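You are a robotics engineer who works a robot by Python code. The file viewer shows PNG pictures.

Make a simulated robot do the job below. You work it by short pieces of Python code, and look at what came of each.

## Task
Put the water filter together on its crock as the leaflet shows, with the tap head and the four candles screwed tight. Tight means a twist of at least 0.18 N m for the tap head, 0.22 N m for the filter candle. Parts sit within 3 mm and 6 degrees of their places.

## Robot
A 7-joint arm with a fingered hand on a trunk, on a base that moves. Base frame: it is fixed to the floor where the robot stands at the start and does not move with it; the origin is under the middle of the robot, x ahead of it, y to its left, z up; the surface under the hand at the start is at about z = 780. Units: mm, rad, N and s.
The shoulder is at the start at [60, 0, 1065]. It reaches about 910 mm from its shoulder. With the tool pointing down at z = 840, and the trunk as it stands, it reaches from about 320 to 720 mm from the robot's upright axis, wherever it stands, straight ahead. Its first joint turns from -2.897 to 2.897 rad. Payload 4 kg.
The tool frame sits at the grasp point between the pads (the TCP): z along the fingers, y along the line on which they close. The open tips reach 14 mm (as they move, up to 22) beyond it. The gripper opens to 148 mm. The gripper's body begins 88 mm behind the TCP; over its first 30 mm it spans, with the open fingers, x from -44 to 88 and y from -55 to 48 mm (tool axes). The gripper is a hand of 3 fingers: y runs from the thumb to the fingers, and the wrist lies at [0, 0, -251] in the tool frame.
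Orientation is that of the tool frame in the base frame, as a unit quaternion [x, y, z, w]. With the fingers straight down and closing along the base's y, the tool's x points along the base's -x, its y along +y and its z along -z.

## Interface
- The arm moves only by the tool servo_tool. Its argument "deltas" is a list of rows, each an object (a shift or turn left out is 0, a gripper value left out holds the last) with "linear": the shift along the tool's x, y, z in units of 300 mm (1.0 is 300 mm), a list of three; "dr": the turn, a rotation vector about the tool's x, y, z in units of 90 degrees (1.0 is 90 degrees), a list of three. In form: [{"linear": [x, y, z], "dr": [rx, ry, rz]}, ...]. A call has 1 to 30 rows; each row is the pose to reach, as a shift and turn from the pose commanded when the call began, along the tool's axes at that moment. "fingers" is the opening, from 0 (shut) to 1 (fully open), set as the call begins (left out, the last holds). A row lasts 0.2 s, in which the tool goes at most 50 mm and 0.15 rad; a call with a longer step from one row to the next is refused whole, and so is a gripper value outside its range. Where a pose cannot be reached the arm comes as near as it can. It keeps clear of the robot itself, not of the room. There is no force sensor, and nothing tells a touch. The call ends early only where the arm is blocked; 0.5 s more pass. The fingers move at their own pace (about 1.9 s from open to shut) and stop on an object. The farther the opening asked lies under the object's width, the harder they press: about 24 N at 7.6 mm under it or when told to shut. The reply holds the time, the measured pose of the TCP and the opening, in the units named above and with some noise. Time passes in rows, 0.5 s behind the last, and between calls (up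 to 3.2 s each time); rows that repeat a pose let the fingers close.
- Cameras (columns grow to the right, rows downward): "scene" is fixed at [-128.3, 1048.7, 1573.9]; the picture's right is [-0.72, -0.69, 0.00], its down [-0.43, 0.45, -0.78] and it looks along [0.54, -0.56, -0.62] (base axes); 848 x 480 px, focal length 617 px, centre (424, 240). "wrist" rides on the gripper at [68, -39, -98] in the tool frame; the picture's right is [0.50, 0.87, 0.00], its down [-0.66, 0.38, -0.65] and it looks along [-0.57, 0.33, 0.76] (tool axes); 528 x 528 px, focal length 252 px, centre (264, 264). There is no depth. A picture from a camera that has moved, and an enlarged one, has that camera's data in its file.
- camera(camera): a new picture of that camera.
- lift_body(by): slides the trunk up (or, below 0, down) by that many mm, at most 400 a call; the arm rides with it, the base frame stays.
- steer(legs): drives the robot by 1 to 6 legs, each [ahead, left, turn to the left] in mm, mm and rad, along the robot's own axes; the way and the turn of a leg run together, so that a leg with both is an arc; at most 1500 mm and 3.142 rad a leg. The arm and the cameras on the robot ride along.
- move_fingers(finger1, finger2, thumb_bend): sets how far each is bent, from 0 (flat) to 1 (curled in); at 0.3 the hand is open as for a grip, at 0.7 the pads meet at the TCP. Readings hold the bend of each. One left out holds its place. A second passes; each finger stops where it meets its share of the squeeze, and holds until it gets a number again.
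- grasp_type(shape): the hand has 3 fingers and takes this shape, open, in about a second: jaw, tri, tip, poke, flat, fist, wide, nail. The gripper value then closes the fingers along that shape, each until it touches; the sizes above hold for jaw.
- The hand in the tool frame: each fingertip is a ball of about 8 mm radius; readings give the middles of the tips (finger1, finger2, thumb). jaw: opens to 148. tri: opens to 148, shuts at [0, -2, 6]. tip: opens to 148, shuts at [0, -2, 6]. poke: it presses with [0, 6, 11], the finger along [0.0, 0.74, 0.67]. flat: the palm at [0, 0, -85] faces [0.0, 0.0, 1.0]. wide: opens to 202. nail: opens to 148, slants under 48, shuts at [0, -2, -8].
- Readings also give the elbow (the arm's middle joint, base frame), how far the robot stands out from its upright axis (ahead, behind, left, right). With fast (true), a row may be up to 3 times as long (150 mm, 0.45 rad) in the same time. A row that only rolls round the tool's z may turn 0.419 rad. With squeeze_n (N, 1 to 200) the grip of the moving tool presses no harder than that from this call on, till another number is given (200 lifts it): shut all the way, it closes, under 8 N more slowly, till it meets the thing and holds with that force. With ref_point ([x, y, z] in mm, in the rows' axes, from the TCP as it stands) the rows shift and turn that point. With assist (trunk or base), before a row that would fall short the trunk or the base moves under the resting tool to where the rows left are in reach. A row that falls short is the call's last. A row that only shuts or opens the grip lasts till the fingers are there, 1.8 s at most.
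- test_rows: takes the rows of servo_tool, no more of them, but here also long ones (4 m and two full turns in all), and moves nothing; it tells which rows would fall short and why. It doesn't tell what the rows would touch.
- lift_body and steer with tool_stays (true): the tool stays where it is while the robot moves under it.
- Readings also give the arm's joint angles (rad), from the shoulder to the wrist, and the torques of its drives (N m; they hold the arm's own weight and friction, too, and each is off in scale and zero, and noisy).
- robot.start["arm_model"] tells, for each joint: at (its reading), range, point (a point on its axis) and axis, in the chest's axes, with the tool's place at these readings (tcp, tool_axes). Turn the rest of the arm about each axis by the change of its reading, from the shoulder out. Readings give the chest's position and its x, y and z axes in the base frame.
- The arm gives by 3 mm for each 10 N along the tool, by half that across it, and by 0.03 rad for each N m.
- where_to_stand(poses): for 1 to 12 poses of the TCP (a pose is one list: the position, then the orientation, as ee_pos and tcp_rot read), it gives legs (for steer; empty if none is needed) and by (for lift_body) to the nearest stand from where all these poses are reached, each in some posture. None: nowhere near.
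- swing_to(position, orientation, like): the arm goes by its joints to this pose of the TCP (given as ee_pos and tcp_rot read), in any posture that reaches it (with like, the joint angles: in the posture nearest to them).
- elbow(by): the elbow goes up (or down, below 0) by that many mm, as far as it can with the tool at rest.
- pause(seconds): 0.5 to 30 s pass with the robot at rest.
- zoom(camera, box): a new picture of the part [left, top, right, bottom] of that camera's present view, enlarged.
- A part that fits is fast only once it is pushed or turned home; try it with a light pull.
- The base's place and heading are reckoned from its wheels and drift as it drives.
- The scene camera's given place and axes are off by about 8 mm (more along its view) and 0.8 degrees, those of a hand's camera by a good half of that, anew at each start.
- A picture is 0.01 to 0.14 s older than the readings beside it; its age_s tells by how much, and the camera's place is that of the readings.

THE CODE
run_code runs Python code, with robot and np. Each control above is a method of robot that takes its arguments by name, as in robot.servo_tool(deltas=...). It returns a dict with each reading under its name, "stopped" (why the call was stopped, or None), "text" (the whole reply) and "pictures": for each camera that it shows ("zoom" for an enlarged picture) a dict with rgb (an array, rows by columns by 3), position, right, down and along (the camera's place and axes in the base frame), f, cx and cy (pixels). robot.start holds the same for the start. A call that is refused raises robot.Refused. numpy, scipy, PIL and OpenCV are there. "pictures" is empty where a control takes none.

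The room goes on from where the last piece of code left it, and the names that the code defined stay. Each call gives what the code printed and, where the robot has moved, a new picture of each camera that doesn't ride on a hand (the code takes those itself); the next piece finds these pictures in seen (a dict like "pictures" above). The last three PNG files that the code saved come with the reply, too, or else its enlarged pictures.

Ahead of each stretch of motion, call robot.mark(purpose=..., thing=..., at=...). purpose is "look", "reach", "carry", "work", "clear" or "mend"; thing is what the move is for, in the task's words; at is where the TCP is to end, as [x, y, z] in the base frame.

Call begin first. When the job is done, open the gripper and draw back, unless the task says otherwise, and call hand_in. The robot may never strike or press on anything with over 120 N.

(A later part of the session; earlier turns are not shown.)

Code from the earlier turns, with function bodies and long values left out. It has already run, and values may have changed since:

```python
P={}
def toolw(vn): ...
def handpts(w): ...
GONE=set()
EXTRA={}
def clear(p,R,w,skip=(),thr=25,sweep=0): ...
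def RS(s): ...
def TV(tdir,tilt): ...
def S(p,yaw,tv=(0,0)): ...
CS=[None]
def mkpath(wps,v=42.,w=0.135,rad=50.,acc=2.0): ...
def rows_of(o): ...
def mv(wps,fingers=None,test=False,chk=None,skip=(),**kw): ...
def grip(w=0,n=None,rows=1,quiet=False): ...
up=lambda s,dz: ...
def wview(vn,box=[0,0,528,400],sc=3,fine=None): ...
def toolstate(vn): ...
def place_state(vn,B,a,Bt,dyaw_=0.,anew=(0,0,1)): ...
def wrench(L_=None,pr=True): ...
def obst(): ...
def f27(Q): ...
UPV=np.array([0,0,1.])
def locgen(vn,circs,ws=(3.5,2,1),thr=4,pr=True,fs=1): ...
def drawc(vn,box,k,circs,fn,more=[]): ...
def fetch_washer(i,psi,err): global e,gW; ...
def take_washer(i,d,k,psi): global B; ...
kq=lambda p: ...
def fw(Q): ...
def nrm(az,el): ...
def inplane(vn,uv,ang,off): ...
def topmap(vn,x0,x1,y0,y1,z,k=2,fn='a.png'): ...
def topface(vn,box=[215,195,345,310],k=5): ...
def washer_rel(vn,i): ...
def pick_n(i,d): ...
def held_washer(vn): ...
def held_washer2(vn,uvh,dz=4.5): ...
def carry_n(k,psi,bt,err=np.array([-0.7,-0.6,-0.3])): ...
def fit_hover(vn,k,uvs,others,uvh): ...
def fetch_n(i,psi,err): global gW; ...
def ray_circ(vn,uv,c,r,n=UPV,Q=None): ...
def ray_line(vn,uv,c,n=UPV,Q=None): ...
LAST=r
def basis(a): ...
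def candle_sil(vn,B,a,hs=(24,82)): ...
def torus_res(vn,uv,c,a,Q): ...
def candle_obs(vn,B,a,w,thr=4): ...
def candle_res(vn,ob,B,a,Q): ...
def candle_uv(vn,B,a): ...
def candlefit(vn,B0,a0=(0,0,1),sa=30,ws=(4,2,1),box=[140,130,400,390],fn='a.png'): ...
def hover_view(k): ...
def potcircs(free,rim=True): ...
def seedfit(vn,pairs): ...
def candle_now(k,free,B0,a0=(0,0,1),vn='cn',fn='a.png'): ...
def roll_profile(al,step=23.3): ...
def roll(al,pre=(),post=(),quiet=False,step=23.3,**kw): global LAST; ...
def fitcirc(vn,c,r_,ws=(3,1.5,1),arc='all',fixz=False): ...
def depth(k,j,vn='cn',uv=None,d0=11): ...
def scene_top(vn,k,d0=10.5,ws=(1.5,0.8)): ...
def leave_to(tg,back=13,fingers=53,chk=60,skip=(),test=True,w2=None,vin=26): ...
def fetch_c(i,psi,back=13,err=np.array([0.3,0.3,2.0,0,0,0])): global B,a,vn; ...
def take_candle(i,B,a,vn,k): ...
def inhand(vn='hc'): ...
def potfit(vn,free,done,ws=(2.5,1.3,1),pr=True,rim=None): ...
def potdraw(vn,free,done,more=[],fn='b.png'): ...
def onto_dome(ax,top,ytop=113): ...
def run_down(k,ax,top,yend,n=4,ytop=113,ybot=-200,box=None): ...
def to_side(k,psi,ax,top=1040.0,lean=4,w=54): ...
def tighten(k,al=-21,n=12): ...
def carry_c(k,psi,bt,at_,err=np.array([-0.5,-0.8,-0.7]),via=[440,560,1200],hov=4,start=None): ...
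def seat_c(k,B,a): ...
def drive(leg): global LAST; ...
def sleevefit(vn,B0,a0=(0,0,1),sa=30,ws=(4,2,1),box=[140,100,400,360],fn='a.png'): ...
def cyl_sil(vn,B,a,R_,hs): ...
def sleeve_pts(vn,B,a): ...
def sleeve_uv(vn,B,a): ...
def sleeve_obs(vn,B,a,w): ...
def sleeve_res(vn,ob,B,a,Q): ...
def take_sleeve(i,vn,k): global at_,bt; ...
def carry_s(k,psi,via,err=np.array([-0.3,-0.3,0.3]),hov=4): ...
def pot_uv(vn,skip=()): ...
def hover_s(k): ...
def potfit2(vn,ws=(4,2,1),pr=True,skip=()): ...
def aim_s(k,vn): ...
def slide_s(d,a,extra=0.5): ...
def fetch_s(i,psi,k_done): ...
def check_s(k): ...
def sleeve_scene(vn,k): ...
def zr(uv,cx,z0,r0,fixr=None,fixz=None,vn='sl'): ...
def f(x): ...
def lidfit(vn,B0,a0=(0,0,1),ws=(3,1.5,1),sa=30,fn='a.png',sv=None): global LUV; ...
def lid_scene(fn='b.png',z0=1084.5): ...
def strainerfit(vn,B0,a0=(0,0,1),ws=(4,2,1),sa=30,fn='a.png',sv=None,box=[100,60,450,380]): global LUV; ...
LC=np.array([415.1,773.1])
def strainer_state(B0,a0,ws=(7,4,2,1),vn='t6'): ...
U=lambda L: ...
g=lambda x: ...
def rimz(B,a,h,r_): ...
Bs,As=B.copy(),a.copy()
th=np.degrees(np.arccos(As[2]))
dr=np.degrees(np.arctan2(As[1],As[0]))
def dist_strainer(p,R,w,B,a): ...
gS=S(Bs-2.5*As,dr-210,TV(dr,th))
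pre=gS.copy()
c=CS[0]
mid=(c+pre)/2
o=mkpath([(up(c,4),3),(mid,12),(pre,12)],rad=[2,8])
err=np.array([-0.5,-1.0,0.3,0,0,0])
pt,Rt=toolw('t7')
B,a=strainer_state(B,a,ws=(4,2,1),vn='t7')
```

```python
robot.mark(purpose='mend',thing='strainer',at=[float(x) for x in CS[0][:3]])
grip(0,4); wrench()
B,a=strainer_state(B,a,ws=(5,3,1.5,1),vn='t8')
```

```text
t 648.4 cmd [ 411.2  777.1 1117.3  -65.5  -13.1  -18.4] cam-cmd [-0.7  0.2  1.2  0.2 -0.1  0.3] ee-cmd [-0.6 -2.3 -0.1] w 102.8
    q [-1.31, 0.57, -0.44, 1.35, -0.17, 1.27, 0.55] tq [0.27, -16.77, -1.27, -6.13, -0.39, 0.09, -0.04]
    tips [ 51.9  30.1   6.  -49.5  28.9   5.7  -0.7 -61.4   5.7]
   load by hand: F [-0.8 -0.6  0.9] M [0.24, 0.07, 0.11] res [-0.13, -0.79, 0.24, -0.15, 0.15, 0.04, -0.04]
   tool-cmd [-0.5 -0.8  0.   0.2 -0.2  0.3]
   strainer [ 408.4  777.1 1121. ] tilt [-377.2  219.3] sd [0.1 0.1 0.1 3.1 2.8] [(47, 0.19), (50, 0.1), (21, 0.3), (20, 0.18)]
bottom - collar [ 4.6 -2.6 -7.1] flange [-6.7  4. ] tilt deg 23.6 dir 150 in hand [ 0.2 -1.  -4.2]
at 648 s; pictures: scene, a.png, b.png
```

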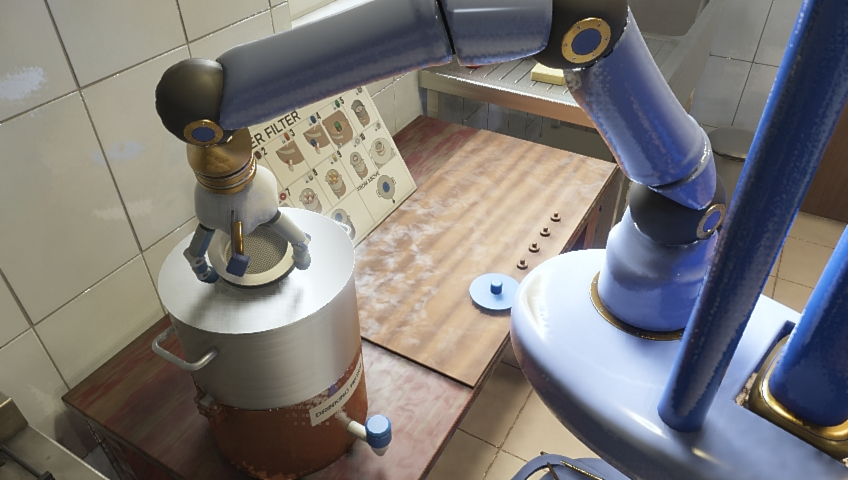

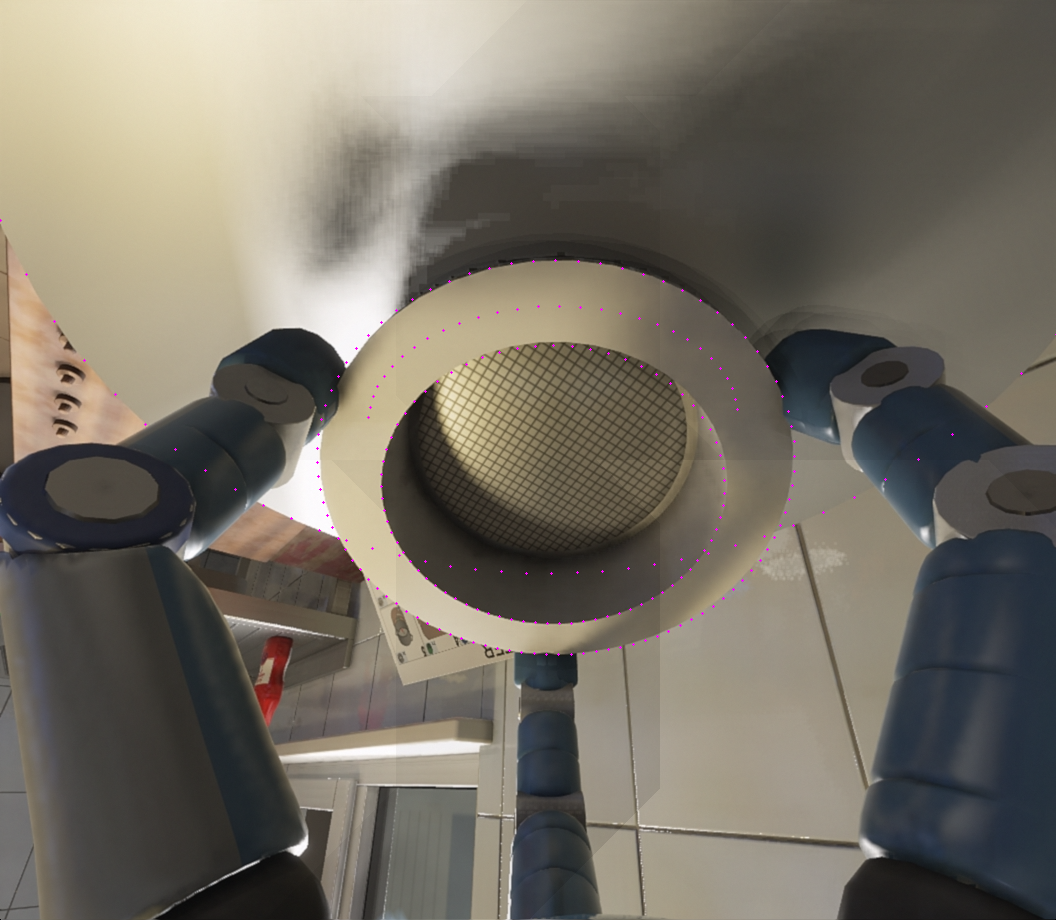

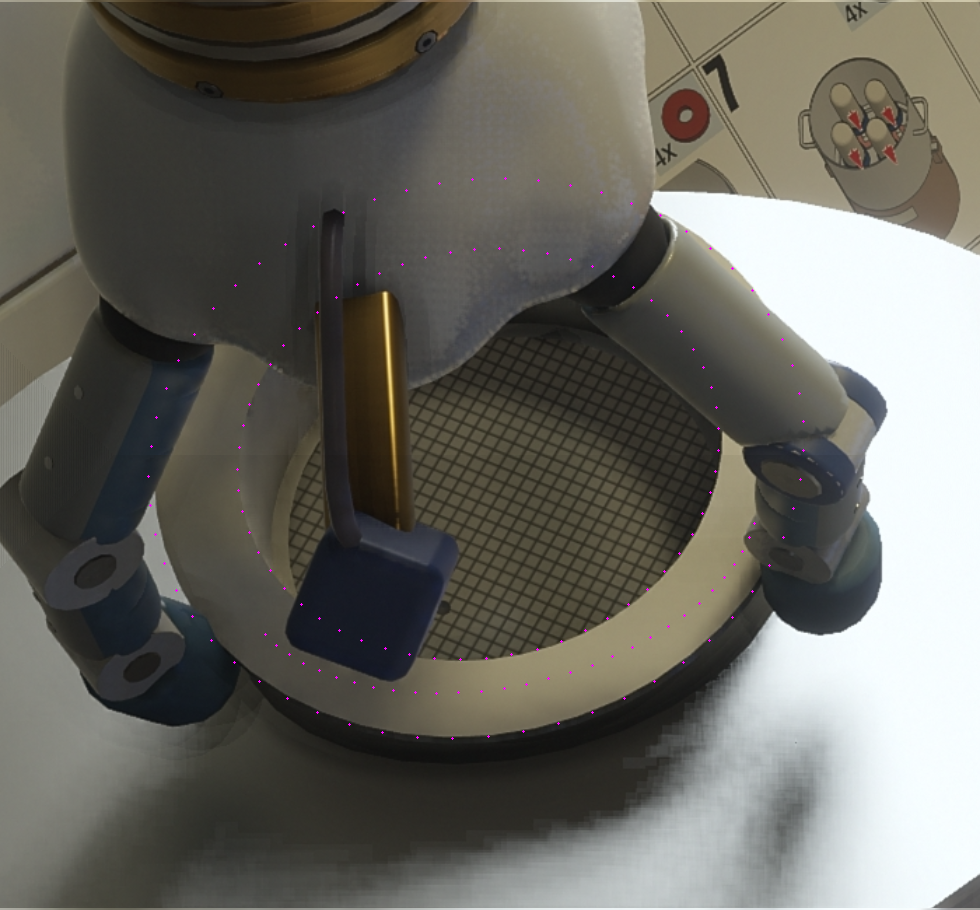

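```python
def strainer_goal(vn,B,a,tilt,tdir,off,dz):
    d=np.array([np.cos(np.radians(tdir)),np.sin(np.radians(tdir)),0]); an=d*np.sin(np.radians(tilt))+np.array([0,0,np.cos(np.radians(tilt))])
    bot=np.r_[LC,1098.3+dz]+off*d; Bt=bot+32.5*an
    want,err=place_state(vn,B,a,Bt,0.,an); return want-err,Bt,an
g,Bt,an=strainer_goal('t8',B,a,8,150,0.3,-3.0); print(g,Bt,an)
robot.mark(purpose='mend',thing='strainer',at=[float(x) for x in g[:3]])
mv([g],v=8,w=0.07); wrench()
B,a=strainer_state(Bt,an,ws=(7,4,2,1),vn='t9')
```

```text
[ 412.8  776.1 1123.4  -65.1   -5.2   -5. ] [ 410.9  775.5 1127.5] [-0.1  0.1  1. ]
t 649.7 cmd [ 412.8  776.1 1123.4  -65.1   -5.2   -5. ] cam-cmd [-2.   0.8  2.9  0.1 -0.4 -0.2] ee-cmd [-2.2 -1.2  0.9] w 102.1
    q [-1.12, 0.56, -0.35, 1.27, 0.06, 1.35, 0.37] tq [-0.25, -16.9, -0.95, -6.21, -0.18, 0.06, 0.07]
   load by hand: F [-1.4 -0.1  0.7] M [0.06, -0.28, -0.03] res [-0.65, -0.59, 0.03, -0.13, 0.06, 0.02, 0.07]
   tool-cmd [-0.7 -0.1  0.8  0.1 -0.3 -0.2]
   strainer [ 410.7  776.1 1128. ] tilt [-142.3   85.6] sd [0.1 0.1 0.1 2.  2.1] [(55, 0.31), (53, 0.16), (30, 0.1), (53, 0.22)]
bottom - collar [ 0.2  0.2 -2.3] flange [-4.4  3. ] tilt deg 9.4 dir 149 in hand [ 0.2 -1.  -4. ]
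at 650 s; pictures: scene, a.png, b.png
```

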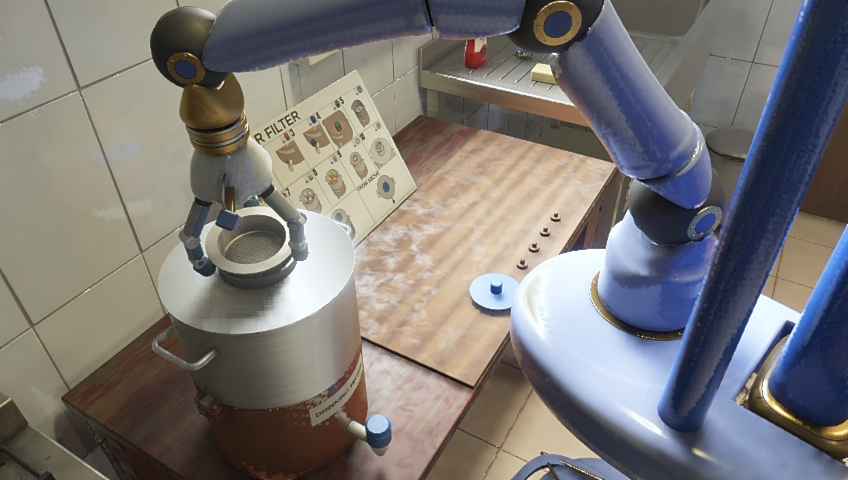

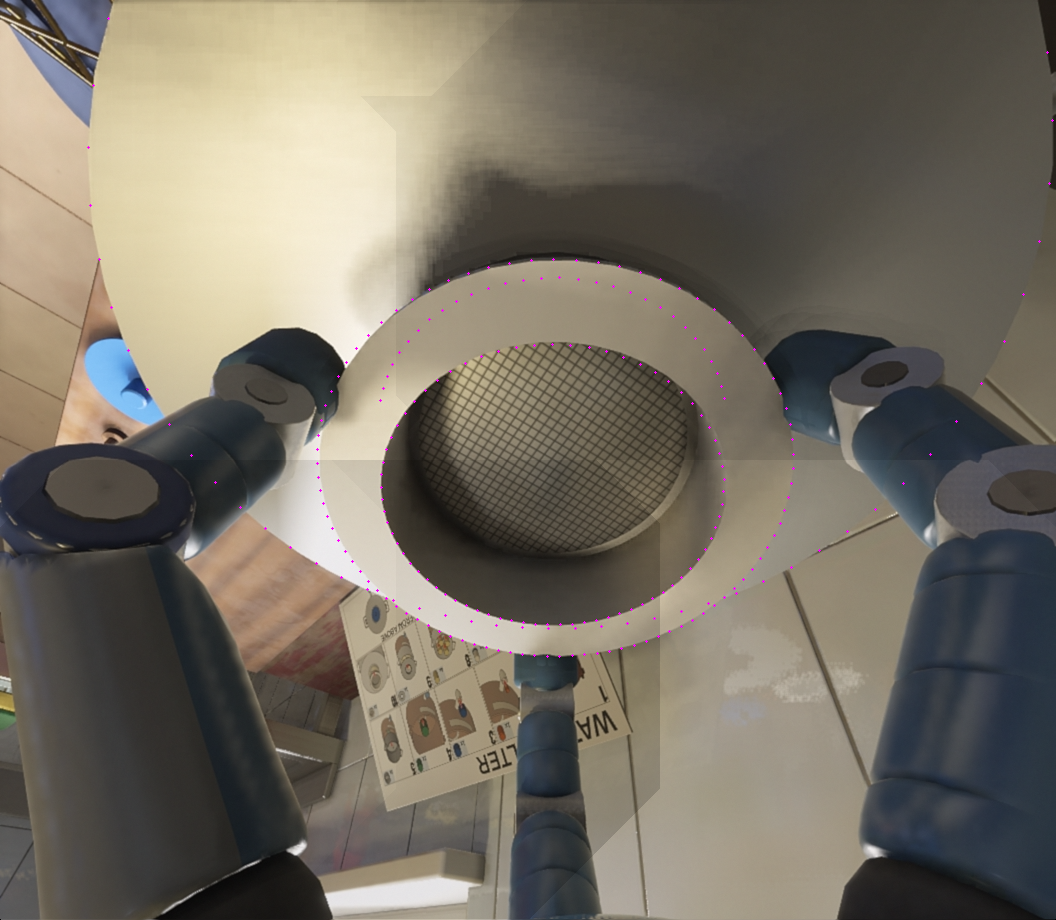

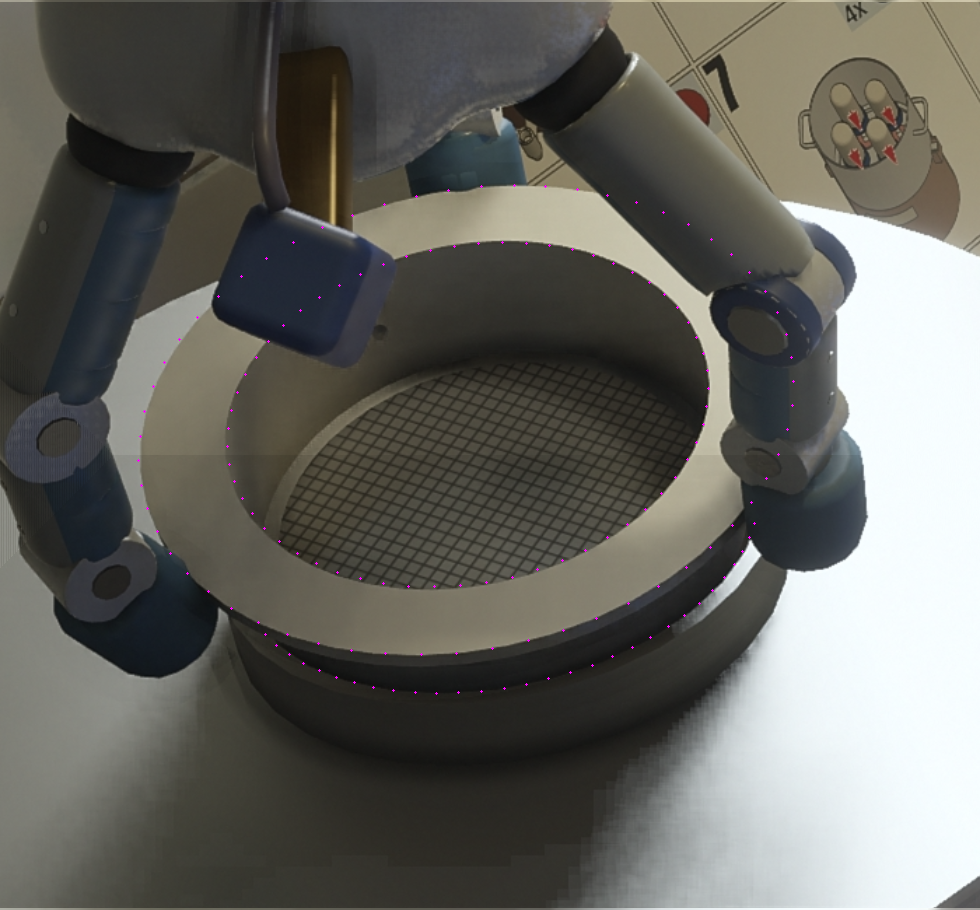

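```python
g,Bt,an=strainer_goal('t9',B,a,2.0,149,0.8,-7.5); print(g,Bt,an)
robot.mark(purpose='carry',thing='strainer',at=[float(x) for x in g[:3]])
mv([g],v=4,w=0.05); wrench()
B,a=strainer_state(Bt,an,ws=(7,4,2,1),vn='t10')
```

```text
[ 415.   774.4 1118.5  -65.    -1.4    1.4] [ 413.4  774.1 1123.3] [-0.  0.  1.]
t 651.0 cmd [ 415.   774.4 1118.5  -65.    -1.4    1.4] cam-cmd [-0.8  0.6  1.1  0.  -0.1  0. ] ee-cmd [-1.  -1.   0.4] w 101.1
    q [-1.02, 0.58, -0.31, 1.25, 0.17, 1.38, 0.28] tq [0.01, -16.55, -0.96, -6.69, -0.04, 0.22, -0.06]
   load by hand: F [0.8 1.3 1.5] M [-0.36, 0.32, 0.06] res [-0.39, 0.07, -0.2, -0.62, 0.05, 0.14, -0.06]
   tool-cmd [-0.4 -0.7  0.1  0.  -0.1 -0. ]
   strainer [ 413.5  773.3 1122.9] tilt [-32.7  13.5] sd [0.1 0.  0.1 1.6 1.7] [(48, 0.4), (56, 0.13), (25, 0.17), (60, 0.13)]
bottom - collar [-0.6 -0.2 -7.9] flange [-1.6  0.2] tilt deg 2.0 dir 157 in hand [ 0.2 -1.3 -4.3]
at 651 s; pictures: scene, a.png, b.png
```

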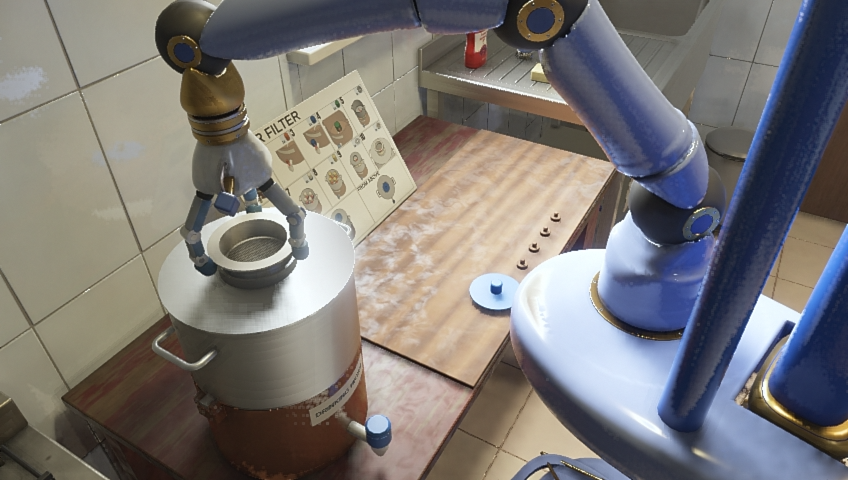

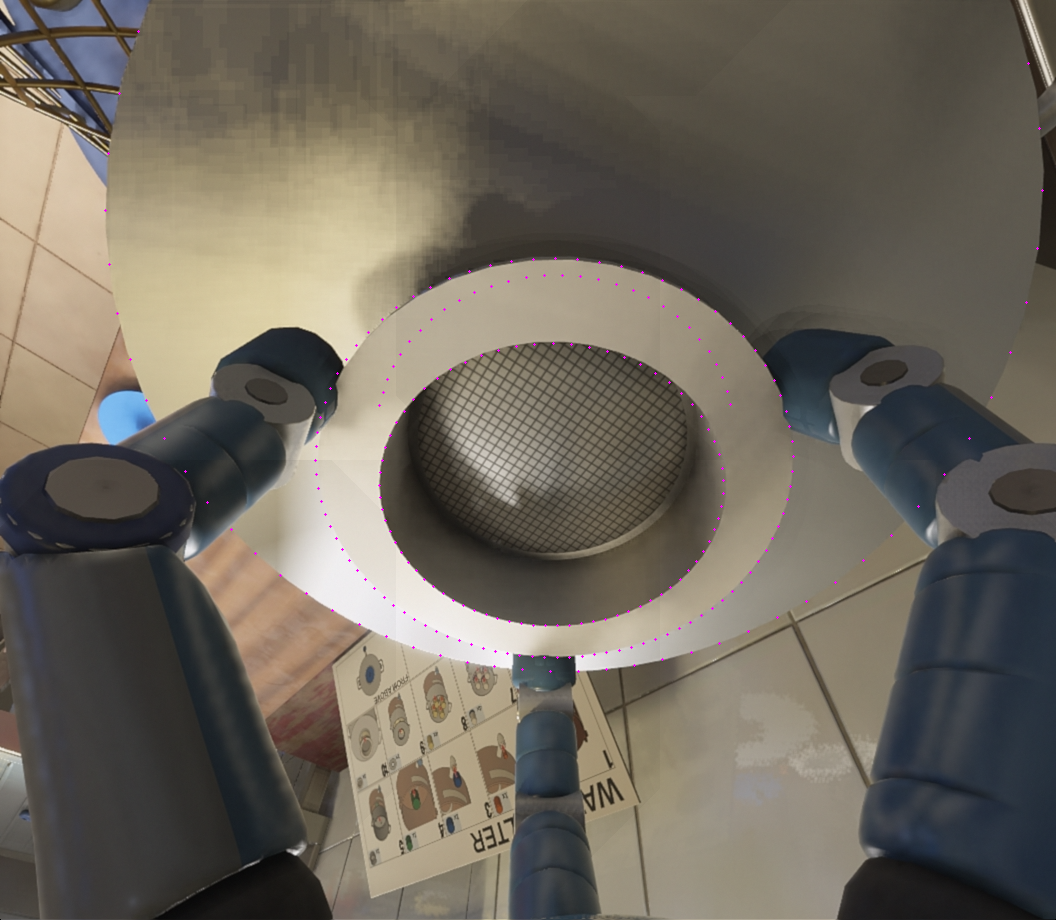

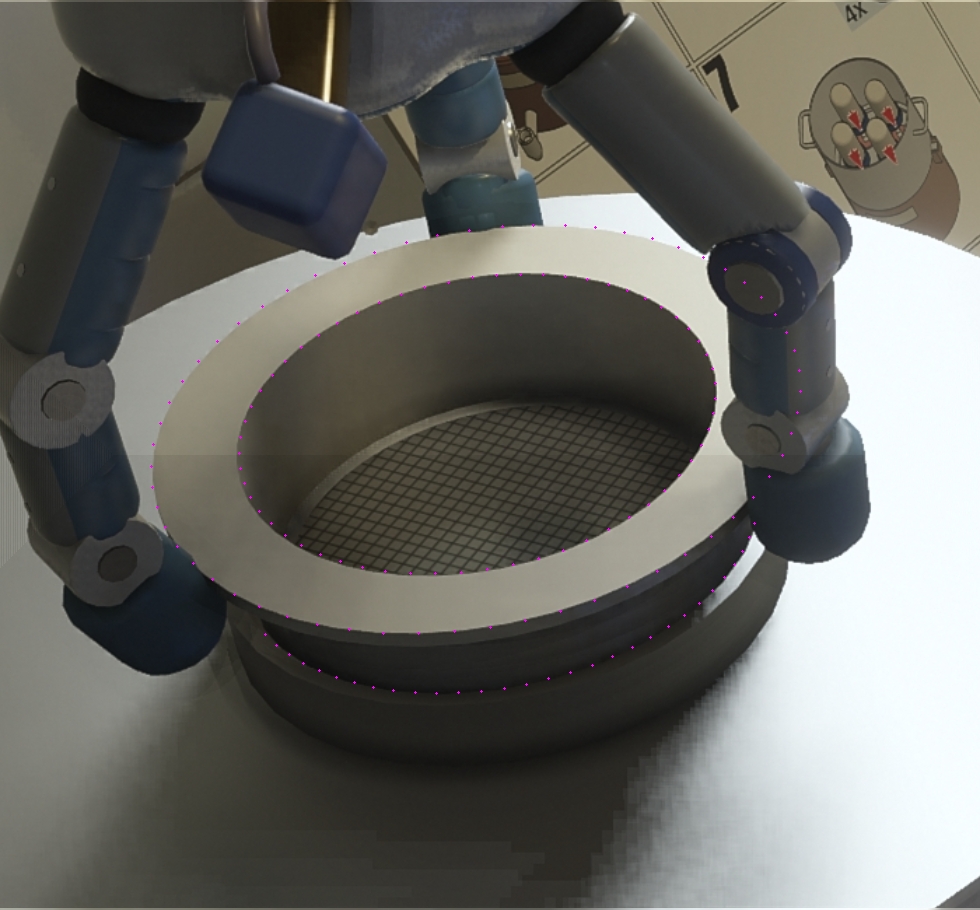

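```python
g,Bt,an=strainer_goal('t10',B,a,0.8,157,0.0,-25.8); print(g,Bt,an)
R_=RS(g); print([ (g[:3]+R_@np.array(t)).round(1) for t in LAST['fingertips']])
robot.mark(purpose='carry',thing='strainer',at=[float(x) for x in g[:3]])
g1=g.copy(); g1[2]=CS[0][2]-6
mv([g1,g],v=4,w=0.05,rad=3); wrench()
B,a=strainer_state(Bt,an,ws=(7,4,2,1),vn='t11')
```

```text
[ 416.2  774.3 1100.5  -65.    -0.9    2.5] [ 414.7  773.3 1105. ] [-0.  0.  1.]
[array([ 420.5,  833. , 1093.7]), array([ 462.7,  740.5, 1092.3]), array([ 360.7,  747.7, 1097.7])]
t 652.6 cmd [ 416.2  774.3 1100.5  -65.    -0.9    2.5] cam-cmd [-1.9  0.7  1.9  0.1 -0.3 -0.1] ee-cmd [-1.9 -1.   1.8] w 101.1
    q [-1.01, 0.6, -0.3, 1.27, 0.19, 1.35, 0.27] tq [0.06, -17.57, -0.75, -6.03, -0.03, 0.12, -0.02]
   load by hand: F [-1.1 -0.6  0.6] M [0.18, -0.24, 0.02] res [-0.34, -0.73, 0.01, -0.01, 0.04, 0.03, -0.02]
   tool-cmd [-0.8 -0.3  0.7  0.1 -0.3 -0. ]
   strainer [ 414.3  773.7 1105.6] tilt [-15.9   7.7] sd [0.1 0.1 0.1 1.8 2. ] [(47, 0.44), (56, 0.11), (26, 0.14), (60, 0.15)]
bottom - collar [ -0.3   0.4 -25.2] flange [-0.8  0.6] tilt deg 1.0 dir 154 in hand [ 0.2 -1.4 -4.3]
at 653 s; pictures: scene, a.png, b.png
```

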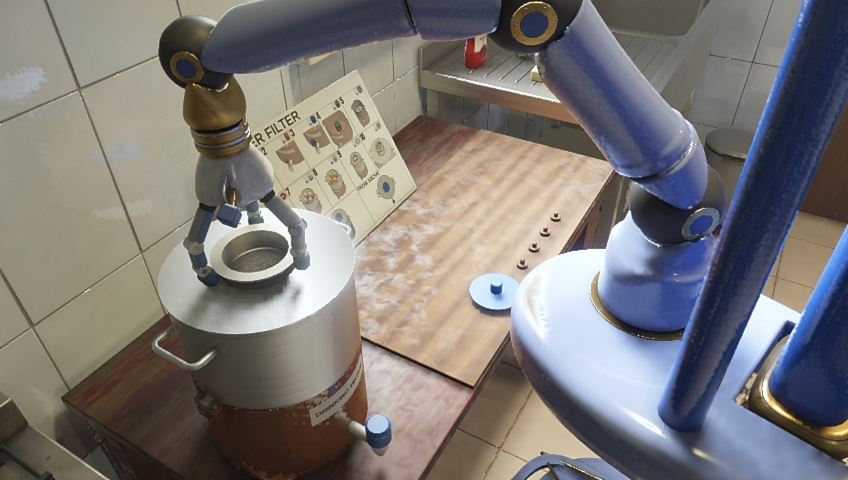

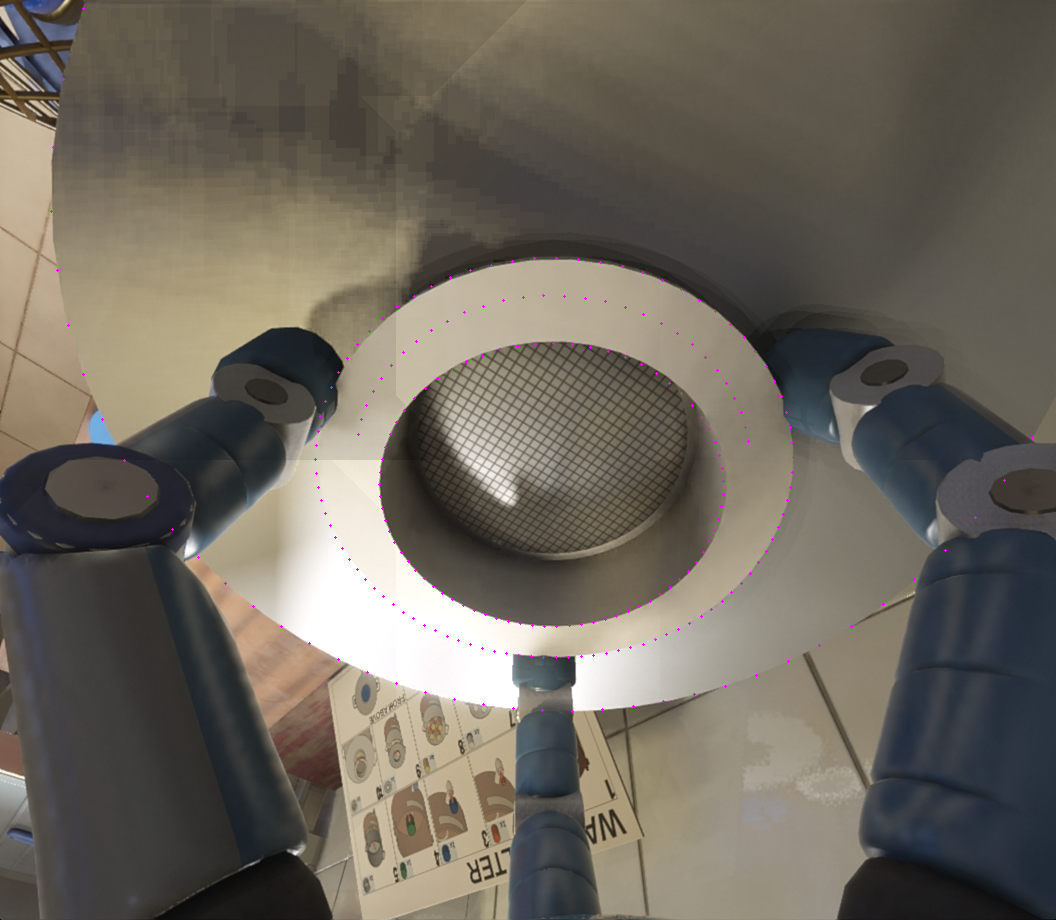

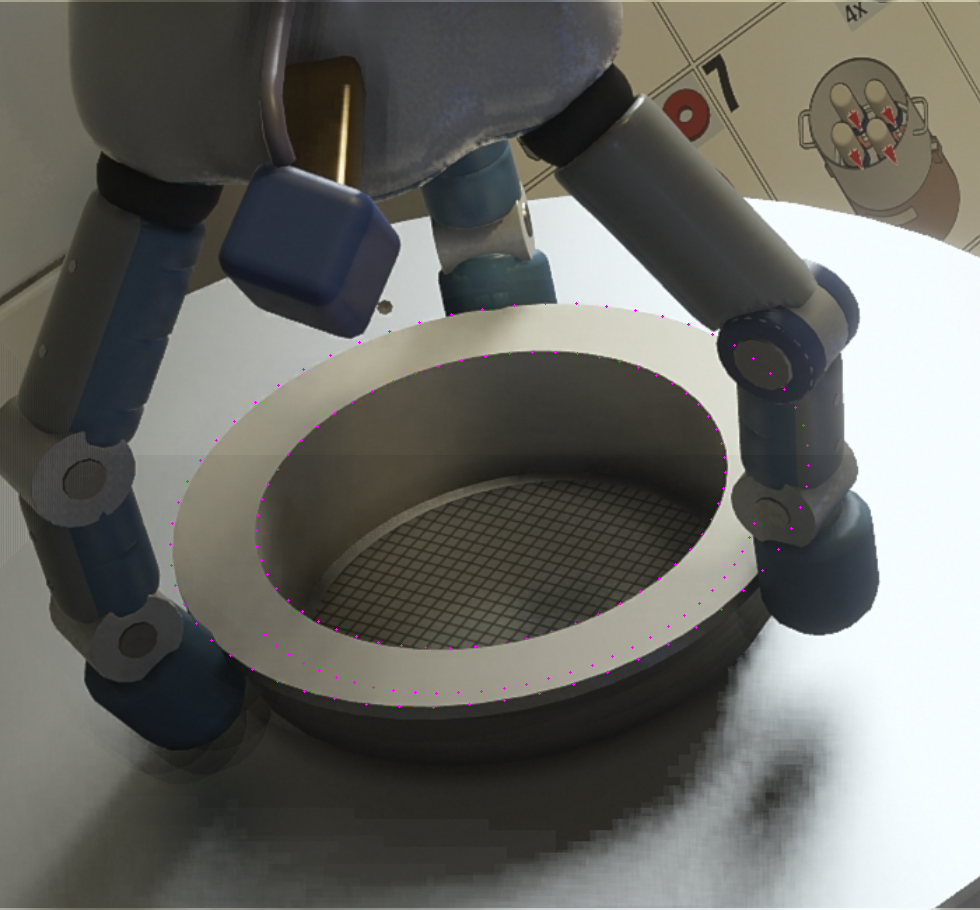

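```python
robot.mark(purpose='clear',thing='strainer',at=[416.,774.,1135.])
grip(126)
mv([S([416,774,1135],-68,(0,0))],v=15)
B,a=strainer_state(np.r_[LC,1101.3],UPV,ws=(6,4,2,1),vn='t12')
```

```text
t 654.2 cmd [ 416.2  774.3 1100.5  -65.    -0.9    2.5] cam-cmd [-1.7  0.8  1.9  0.1 -0.3 -0.1] ee-cmd [-1.8 -0.9  1.8] w 125.9
    q [-1.01, 0.6, -0.3, 1.27, 0.19, 1.35, 0.27] tq [-0.01, -16.97, -0.69, -6.27, -0.06, 0.14, -0.01]
    tips [ 61.1  34.8   6.7 -62.2  35.2   6.    0.3 -70.2   5.9]
t 655.7 cmd [ 416.  774. 1135.  -68.    0.    0.] cam-cmd [-0.2  0.6  3.2 -0.1 -0.2  0.1] ee-cmd [-0.9 -0.7  2.1] w 126.0
    q [-1.03, 0.55, -0.32, 1.24, 0.17, 1.38, 0.34] tq [0.1, -16.87, -0.98, -6.66, -0.01, 0.1, 0.01]
   tool-cmd [ 0.5 -0.2  0.5 -0.1 -0.1  0.1]
   strainer [ 414.2  773.1 1101.6] tilt [-2.8  0.7] sd [0.1 0.1 0.1 1.8 2.2] [(48, 0.31), (70, 0.22), (28, 0.12), (60, 0.18)]
bottom - collar [ -0.9  -0.  -29.2] flange [-0.9 -0. ] tilt deg 0.2 dir 167 in hand [ 0.3 -2.3 33.9]
at 656 s; pictures: scene, a.png, b.png
```

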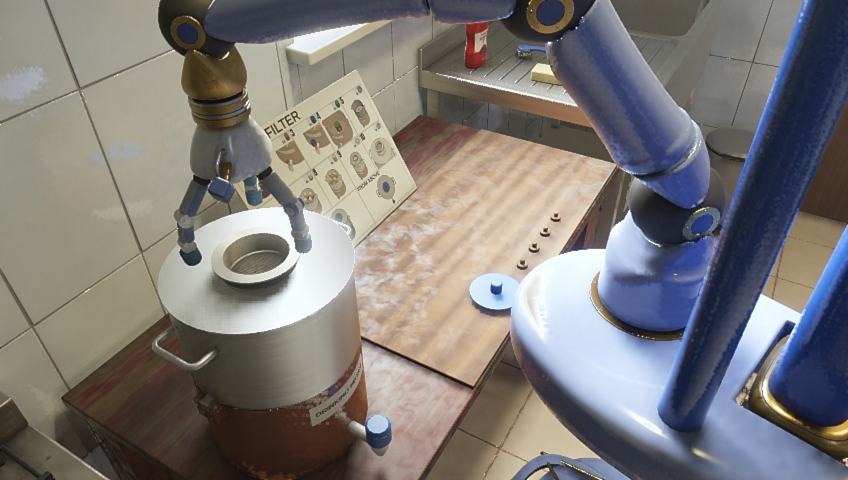

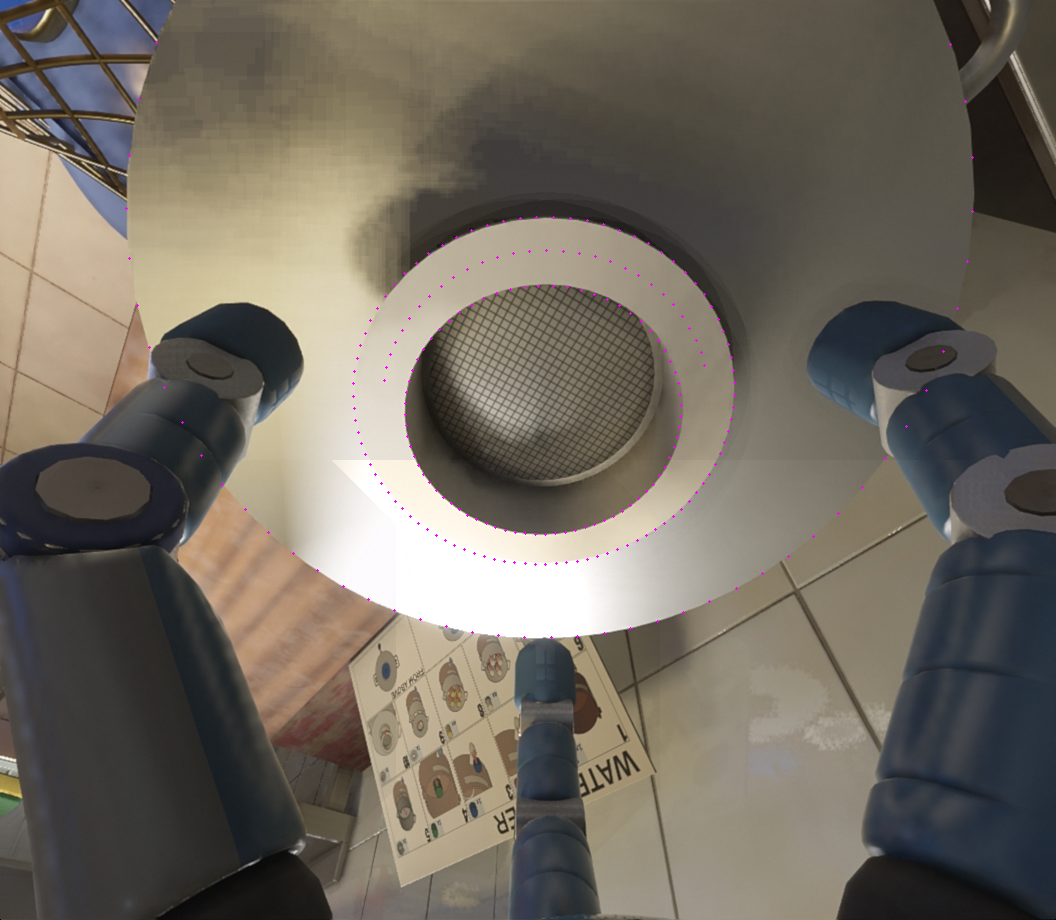

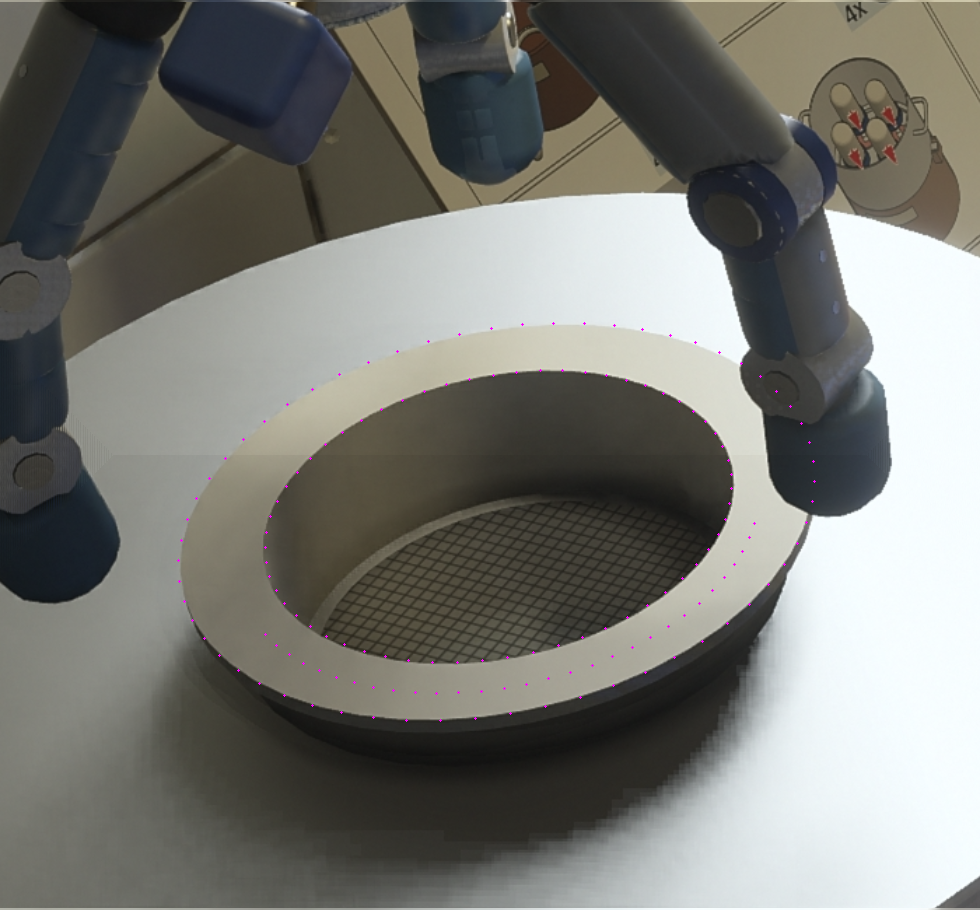

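```python
SC_=B.copy()
print(EXTRA.keys() if hasattr(EXTRA,'keys') else EXTRA, GONE)
K=np.array([P['Kx'],P['Ky']]); print(K)
for yw in (-125,-140):
    o=mv([S([385,545,1150],-95),S([345,400,960],yw+10),S([K[0],K[1],870],yw),S([K[0],K[1],821],yw)],test=True,chk=60,rad=[70,70,20])
z=robot.zoom(camera='scene',box=[440,250,540,330])
from PIL import Image
Image.fromarray(z['pictures']['zoom']['rgb']).save('a.png')
z=robot.zoom(camera='scene',box=[320,120,430,250])
Image.fromarray(z['pictures']['zoom']['rgb']).save('b.png')
z=robot.zoom(camera='wrist',box=[165,305,245,445])
Image.fromarray(z['pictures']['zoom']['rgb'][::-1,::-1]).save('c.png')
```

```text
dict_keys(['pot', 'hd00', 'hd01', 'hd02', 'hd10', 'hd11', 'hd12', 'pb3', 'pp3', 'pb4', 'pp4', 'c0', 'c1', 'c3', 'c2', 'lid', 'collar']) {'C2', 'S2', 'S4', 'G', 'C4', 'C3', 'S1', 'S3', 'C1', 'H', 'T', 'L', 'P'}
[337.2 362.7]
rows 17 clear {'K': (1.9, 'f12', [337.0, 363.0, 821.0]), 'board': (13.6, 'f12', [337.0, 363.0, 821.0])}
every row is in reach
fingertips at the last pose, as now bent (base frame): [[399.0, 401.0, 817.0], [329.0, 300.0, 817.0], [277.0, 411.0, 817.0]]
rows 17 clear {'K': (1.9, 'f12', [337.0, 363.0, 821.0]), 'board': (13.6, 'f12', [337.0, 363.0, 821.0])}
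every row is in reach
fingertips at the last pose, as now bent (base frame): [[405.0, 384.0, 817.0], [311.0, 304.0, 817.0], [289.0, 425.0, 817.0]]
at 656 s; pictures: scene, a.png, b.png, c.png
```

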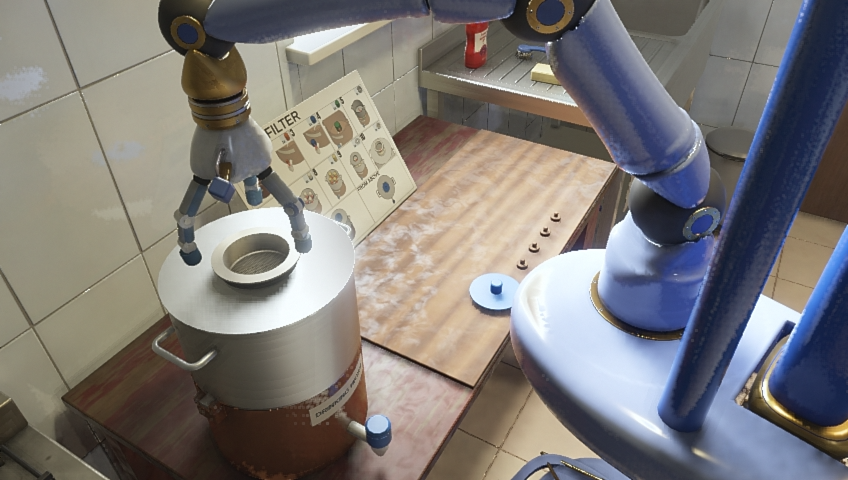

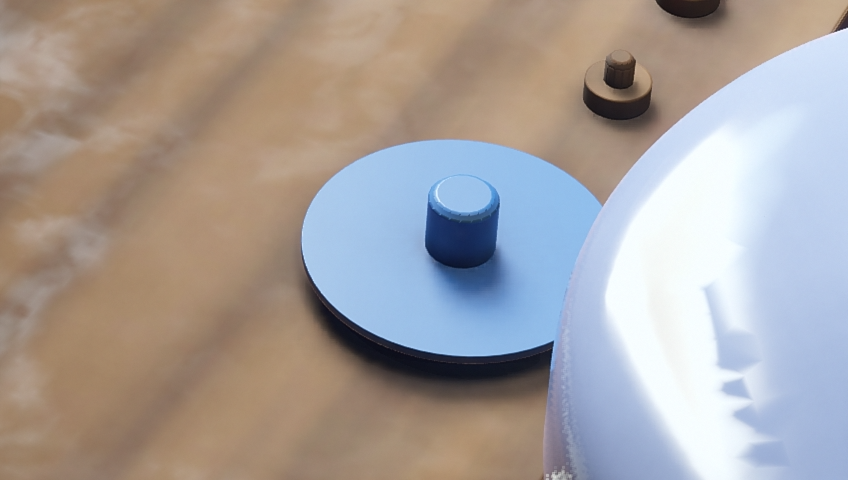

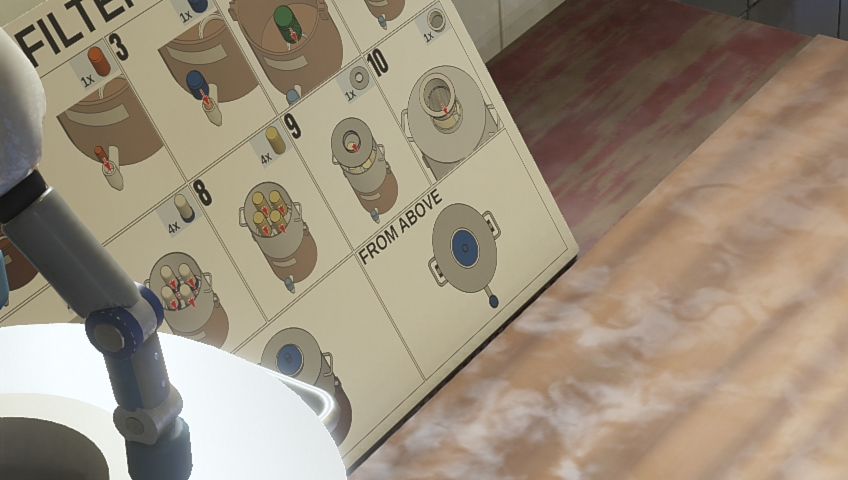

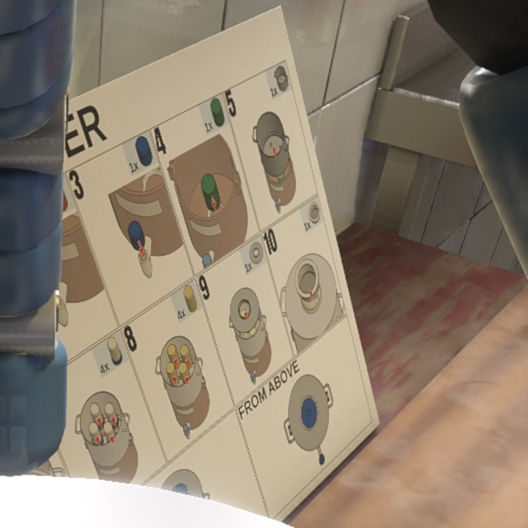

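```python
robot.mark(purpose='reach',thing='cap',at=[float(K[0]),float(K[1]),821.])
mv([S([385,545,1150],-95),S([345,400,960],-115),(S([K[0]+1,K[1]+1.4,856],-125),30)],fingers=40,rad=[70,70])
wview('k1',[0,0,528,460],2,fine=[180,100,360,260])
print(toolstate('k1')-CS[0])
drawc('k1',[0,0,528,460],2,[(np.r_[K,804.6],48.8,'all'),(np.r_[K,825],9.2,'all'),(np.r_[K,804.6],10.7,'near')],'a.png')
```

```text
t 659.5 cmd [ 338.2  364.1  856.  -125.     0.     0. ] cam-cmd [-1.6  1.2  2.2  0.  -0.4  0.2] ee-cmd [-3.2 -1.3  2.7] w 40.2
    q [-0.2, 0.52, -0.29, 2.5, 0.74, 0.2, -0.18] tq [0.59, -10.33, -0.31, -2.04, -0.01, 0.08, -0.09]
[-1.6  1.2  2.2  0.  -0.4  0.2]
at 659 s; pictures: scene, a.png
```

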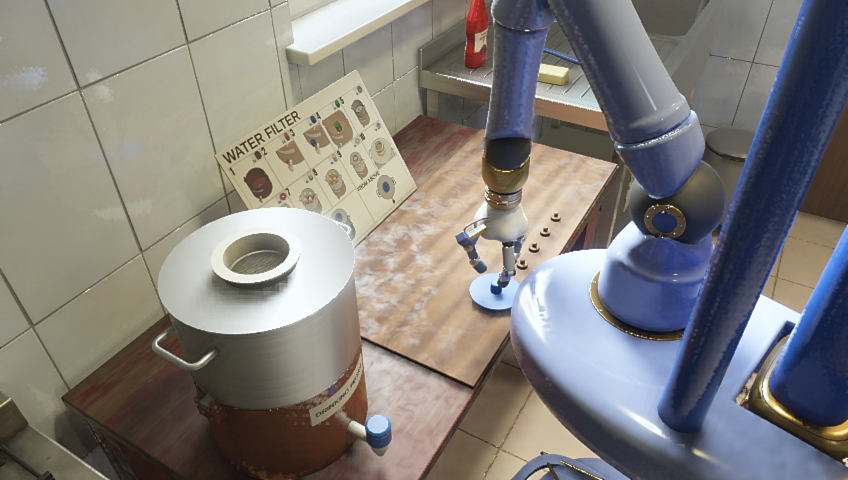

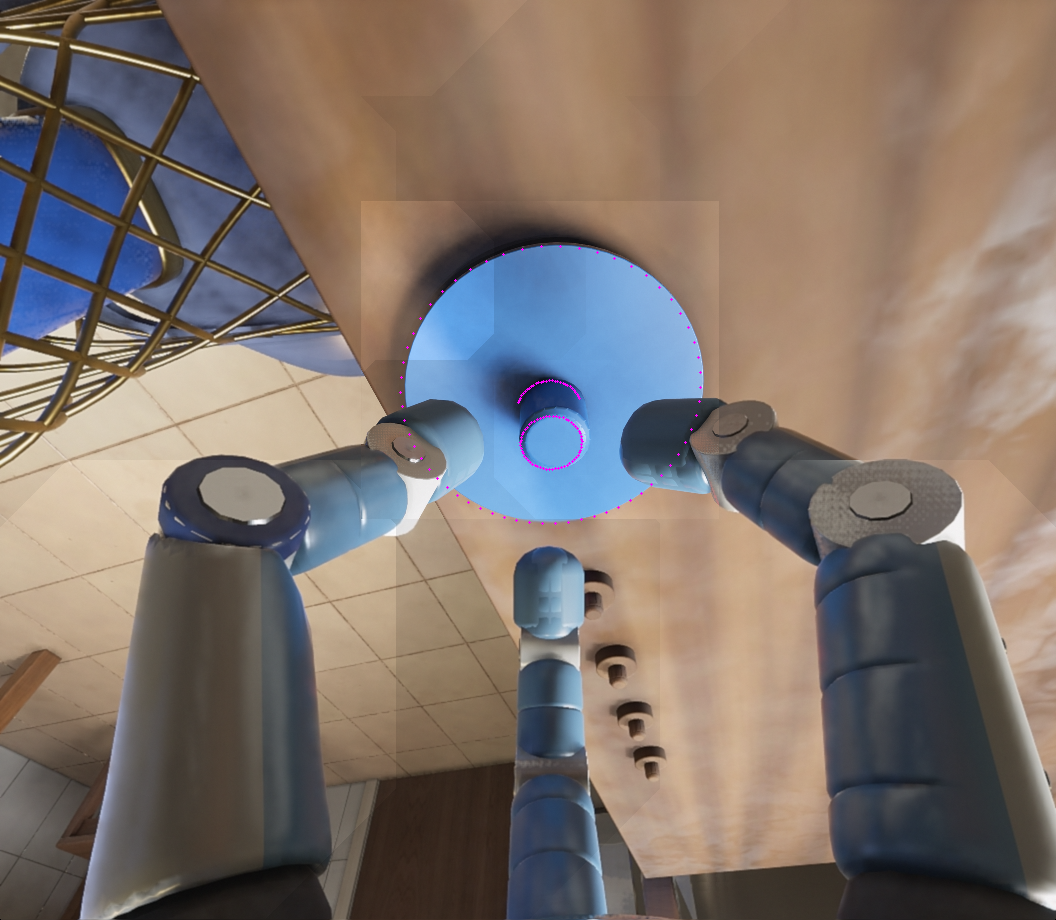

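```python
e=locgen('k1',[(np.r_[K,804.6],48.8,'all',-1),(np.r_[K,825],9.2,'all',0)],ws=(3,1.5,1))
drawc('k1',[180,100,360,280],5,[(np.r_[K,804.6],48.8,'all'),(np.r_[K,825],9.2,'all'),(np.r_[K,804.6],10.7,'near')],'a.png')
print(LAST['fingertips'])
pt,Rt=toolw('k1'); print(Rt.T@(np.r_[K,815]-pt))
```

```text
k1_x=-1.3±0.4, k1_y=0.5±0.3, k1_z=0.2±0.3, k1_rx=-3.4±2.0, k1_ry=-0.1±2.1, k1_rz=-0.6±2.5
    [(48, 0.28), (56, 0.28)]
   tool-cmd [-2.9  1.4  2.7 -0.  -0.6  0.2]
[[24.0, 14.3, 6.9], [-24.5, 14.1, 5.9], [0.4, -28.1, 5.2]]
[-0.8  3.  43.7]
at 659 s; pictures: a.png
```

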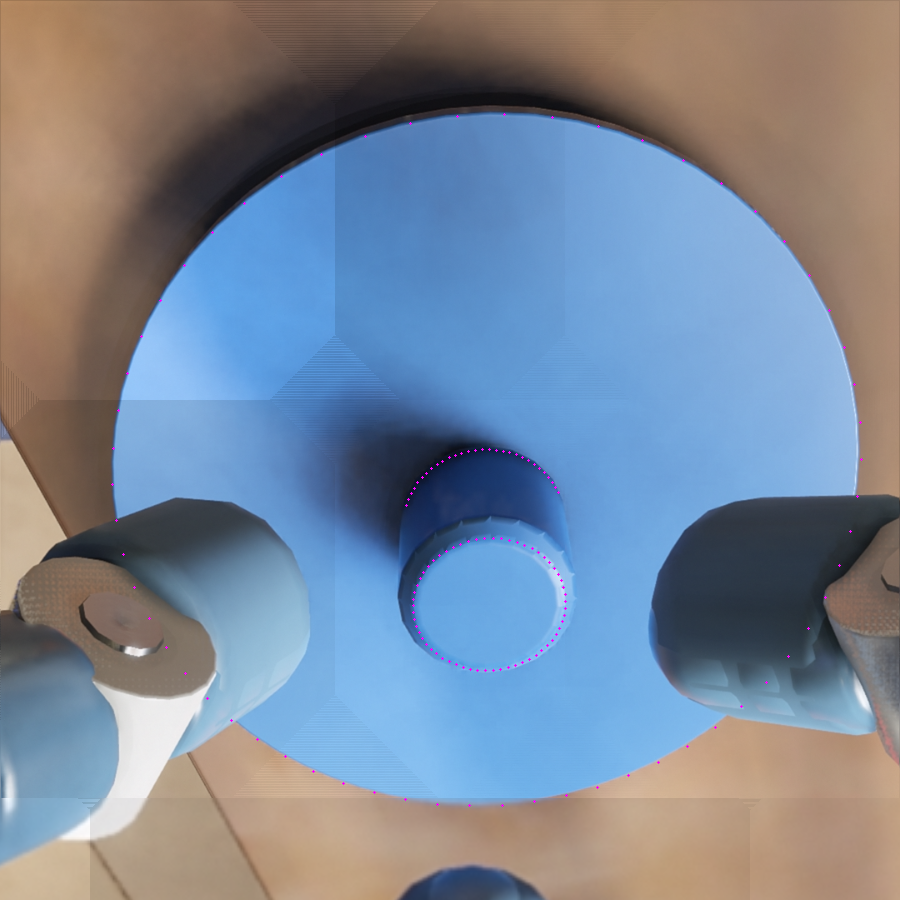

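```python
g=S([K[0],K[1],820.3],-125)-e; g[3]=-125; print(g)
g1=g.copy(); g1[2]=838
mv([g1,(g,10)],v=14,rad=8,fingers=36)
wview('k2',[0,0,528,460],2,fine=[150,120,400,330])
e=locgen('k2',[(np.r_[K,804.6],48.8,'all',-1),(np.r_[K,825],9.2,'all',0)],ws=(4,2,1))
pt,Rt=toolw('k2'); print('knob in hand',Rt.T@(np.r_[K,815]-pt),'axis',Rt.T@UPV)
drawc('k2',[150,100,400,330],4,[(np.r_[K,804.6],48.8,'all'),(np.r_[K,825],9.2,'all'),(np.r_[K,804.6],10.7,'near')],'a.png')
```

```text
[ 340.1  361.3  817.6 -125.     0.6   -0.2]
t 661.2 cmd [ 340.1  361.3  817.6 -125.     0.6   -0.2] cam-cmd [ 0.1 -0.8  4.1  0.1  0.   0. ] ee-cmd [-0.6 -2.6  3.5] w 33.7
    q [0.06, 0.64, -0.04, 2.47, 0.8, 0.05, -0.29] tq [0.67, -11.68, 0.57, -2.06, -0.12, 0.01, -0.02]
k2_x=-1.6±0.3, k2_y=0.6±0.2, k2_z=-0.2±0.2, k2_rx=-2.8±1.9, k2_ry=-1.9±1.9, k2_rz=-0.7±2.5
    [(43, 0.29), (56, 0.28)]
   tool-cmd [-1.4 -0.5  4.1  0.  -0.1 -0.1]
knob in hand [ 0.7 -2.3  6.6] axis [ 0. -0. -1.]
at 661 s; pictures: scene, a.png
```

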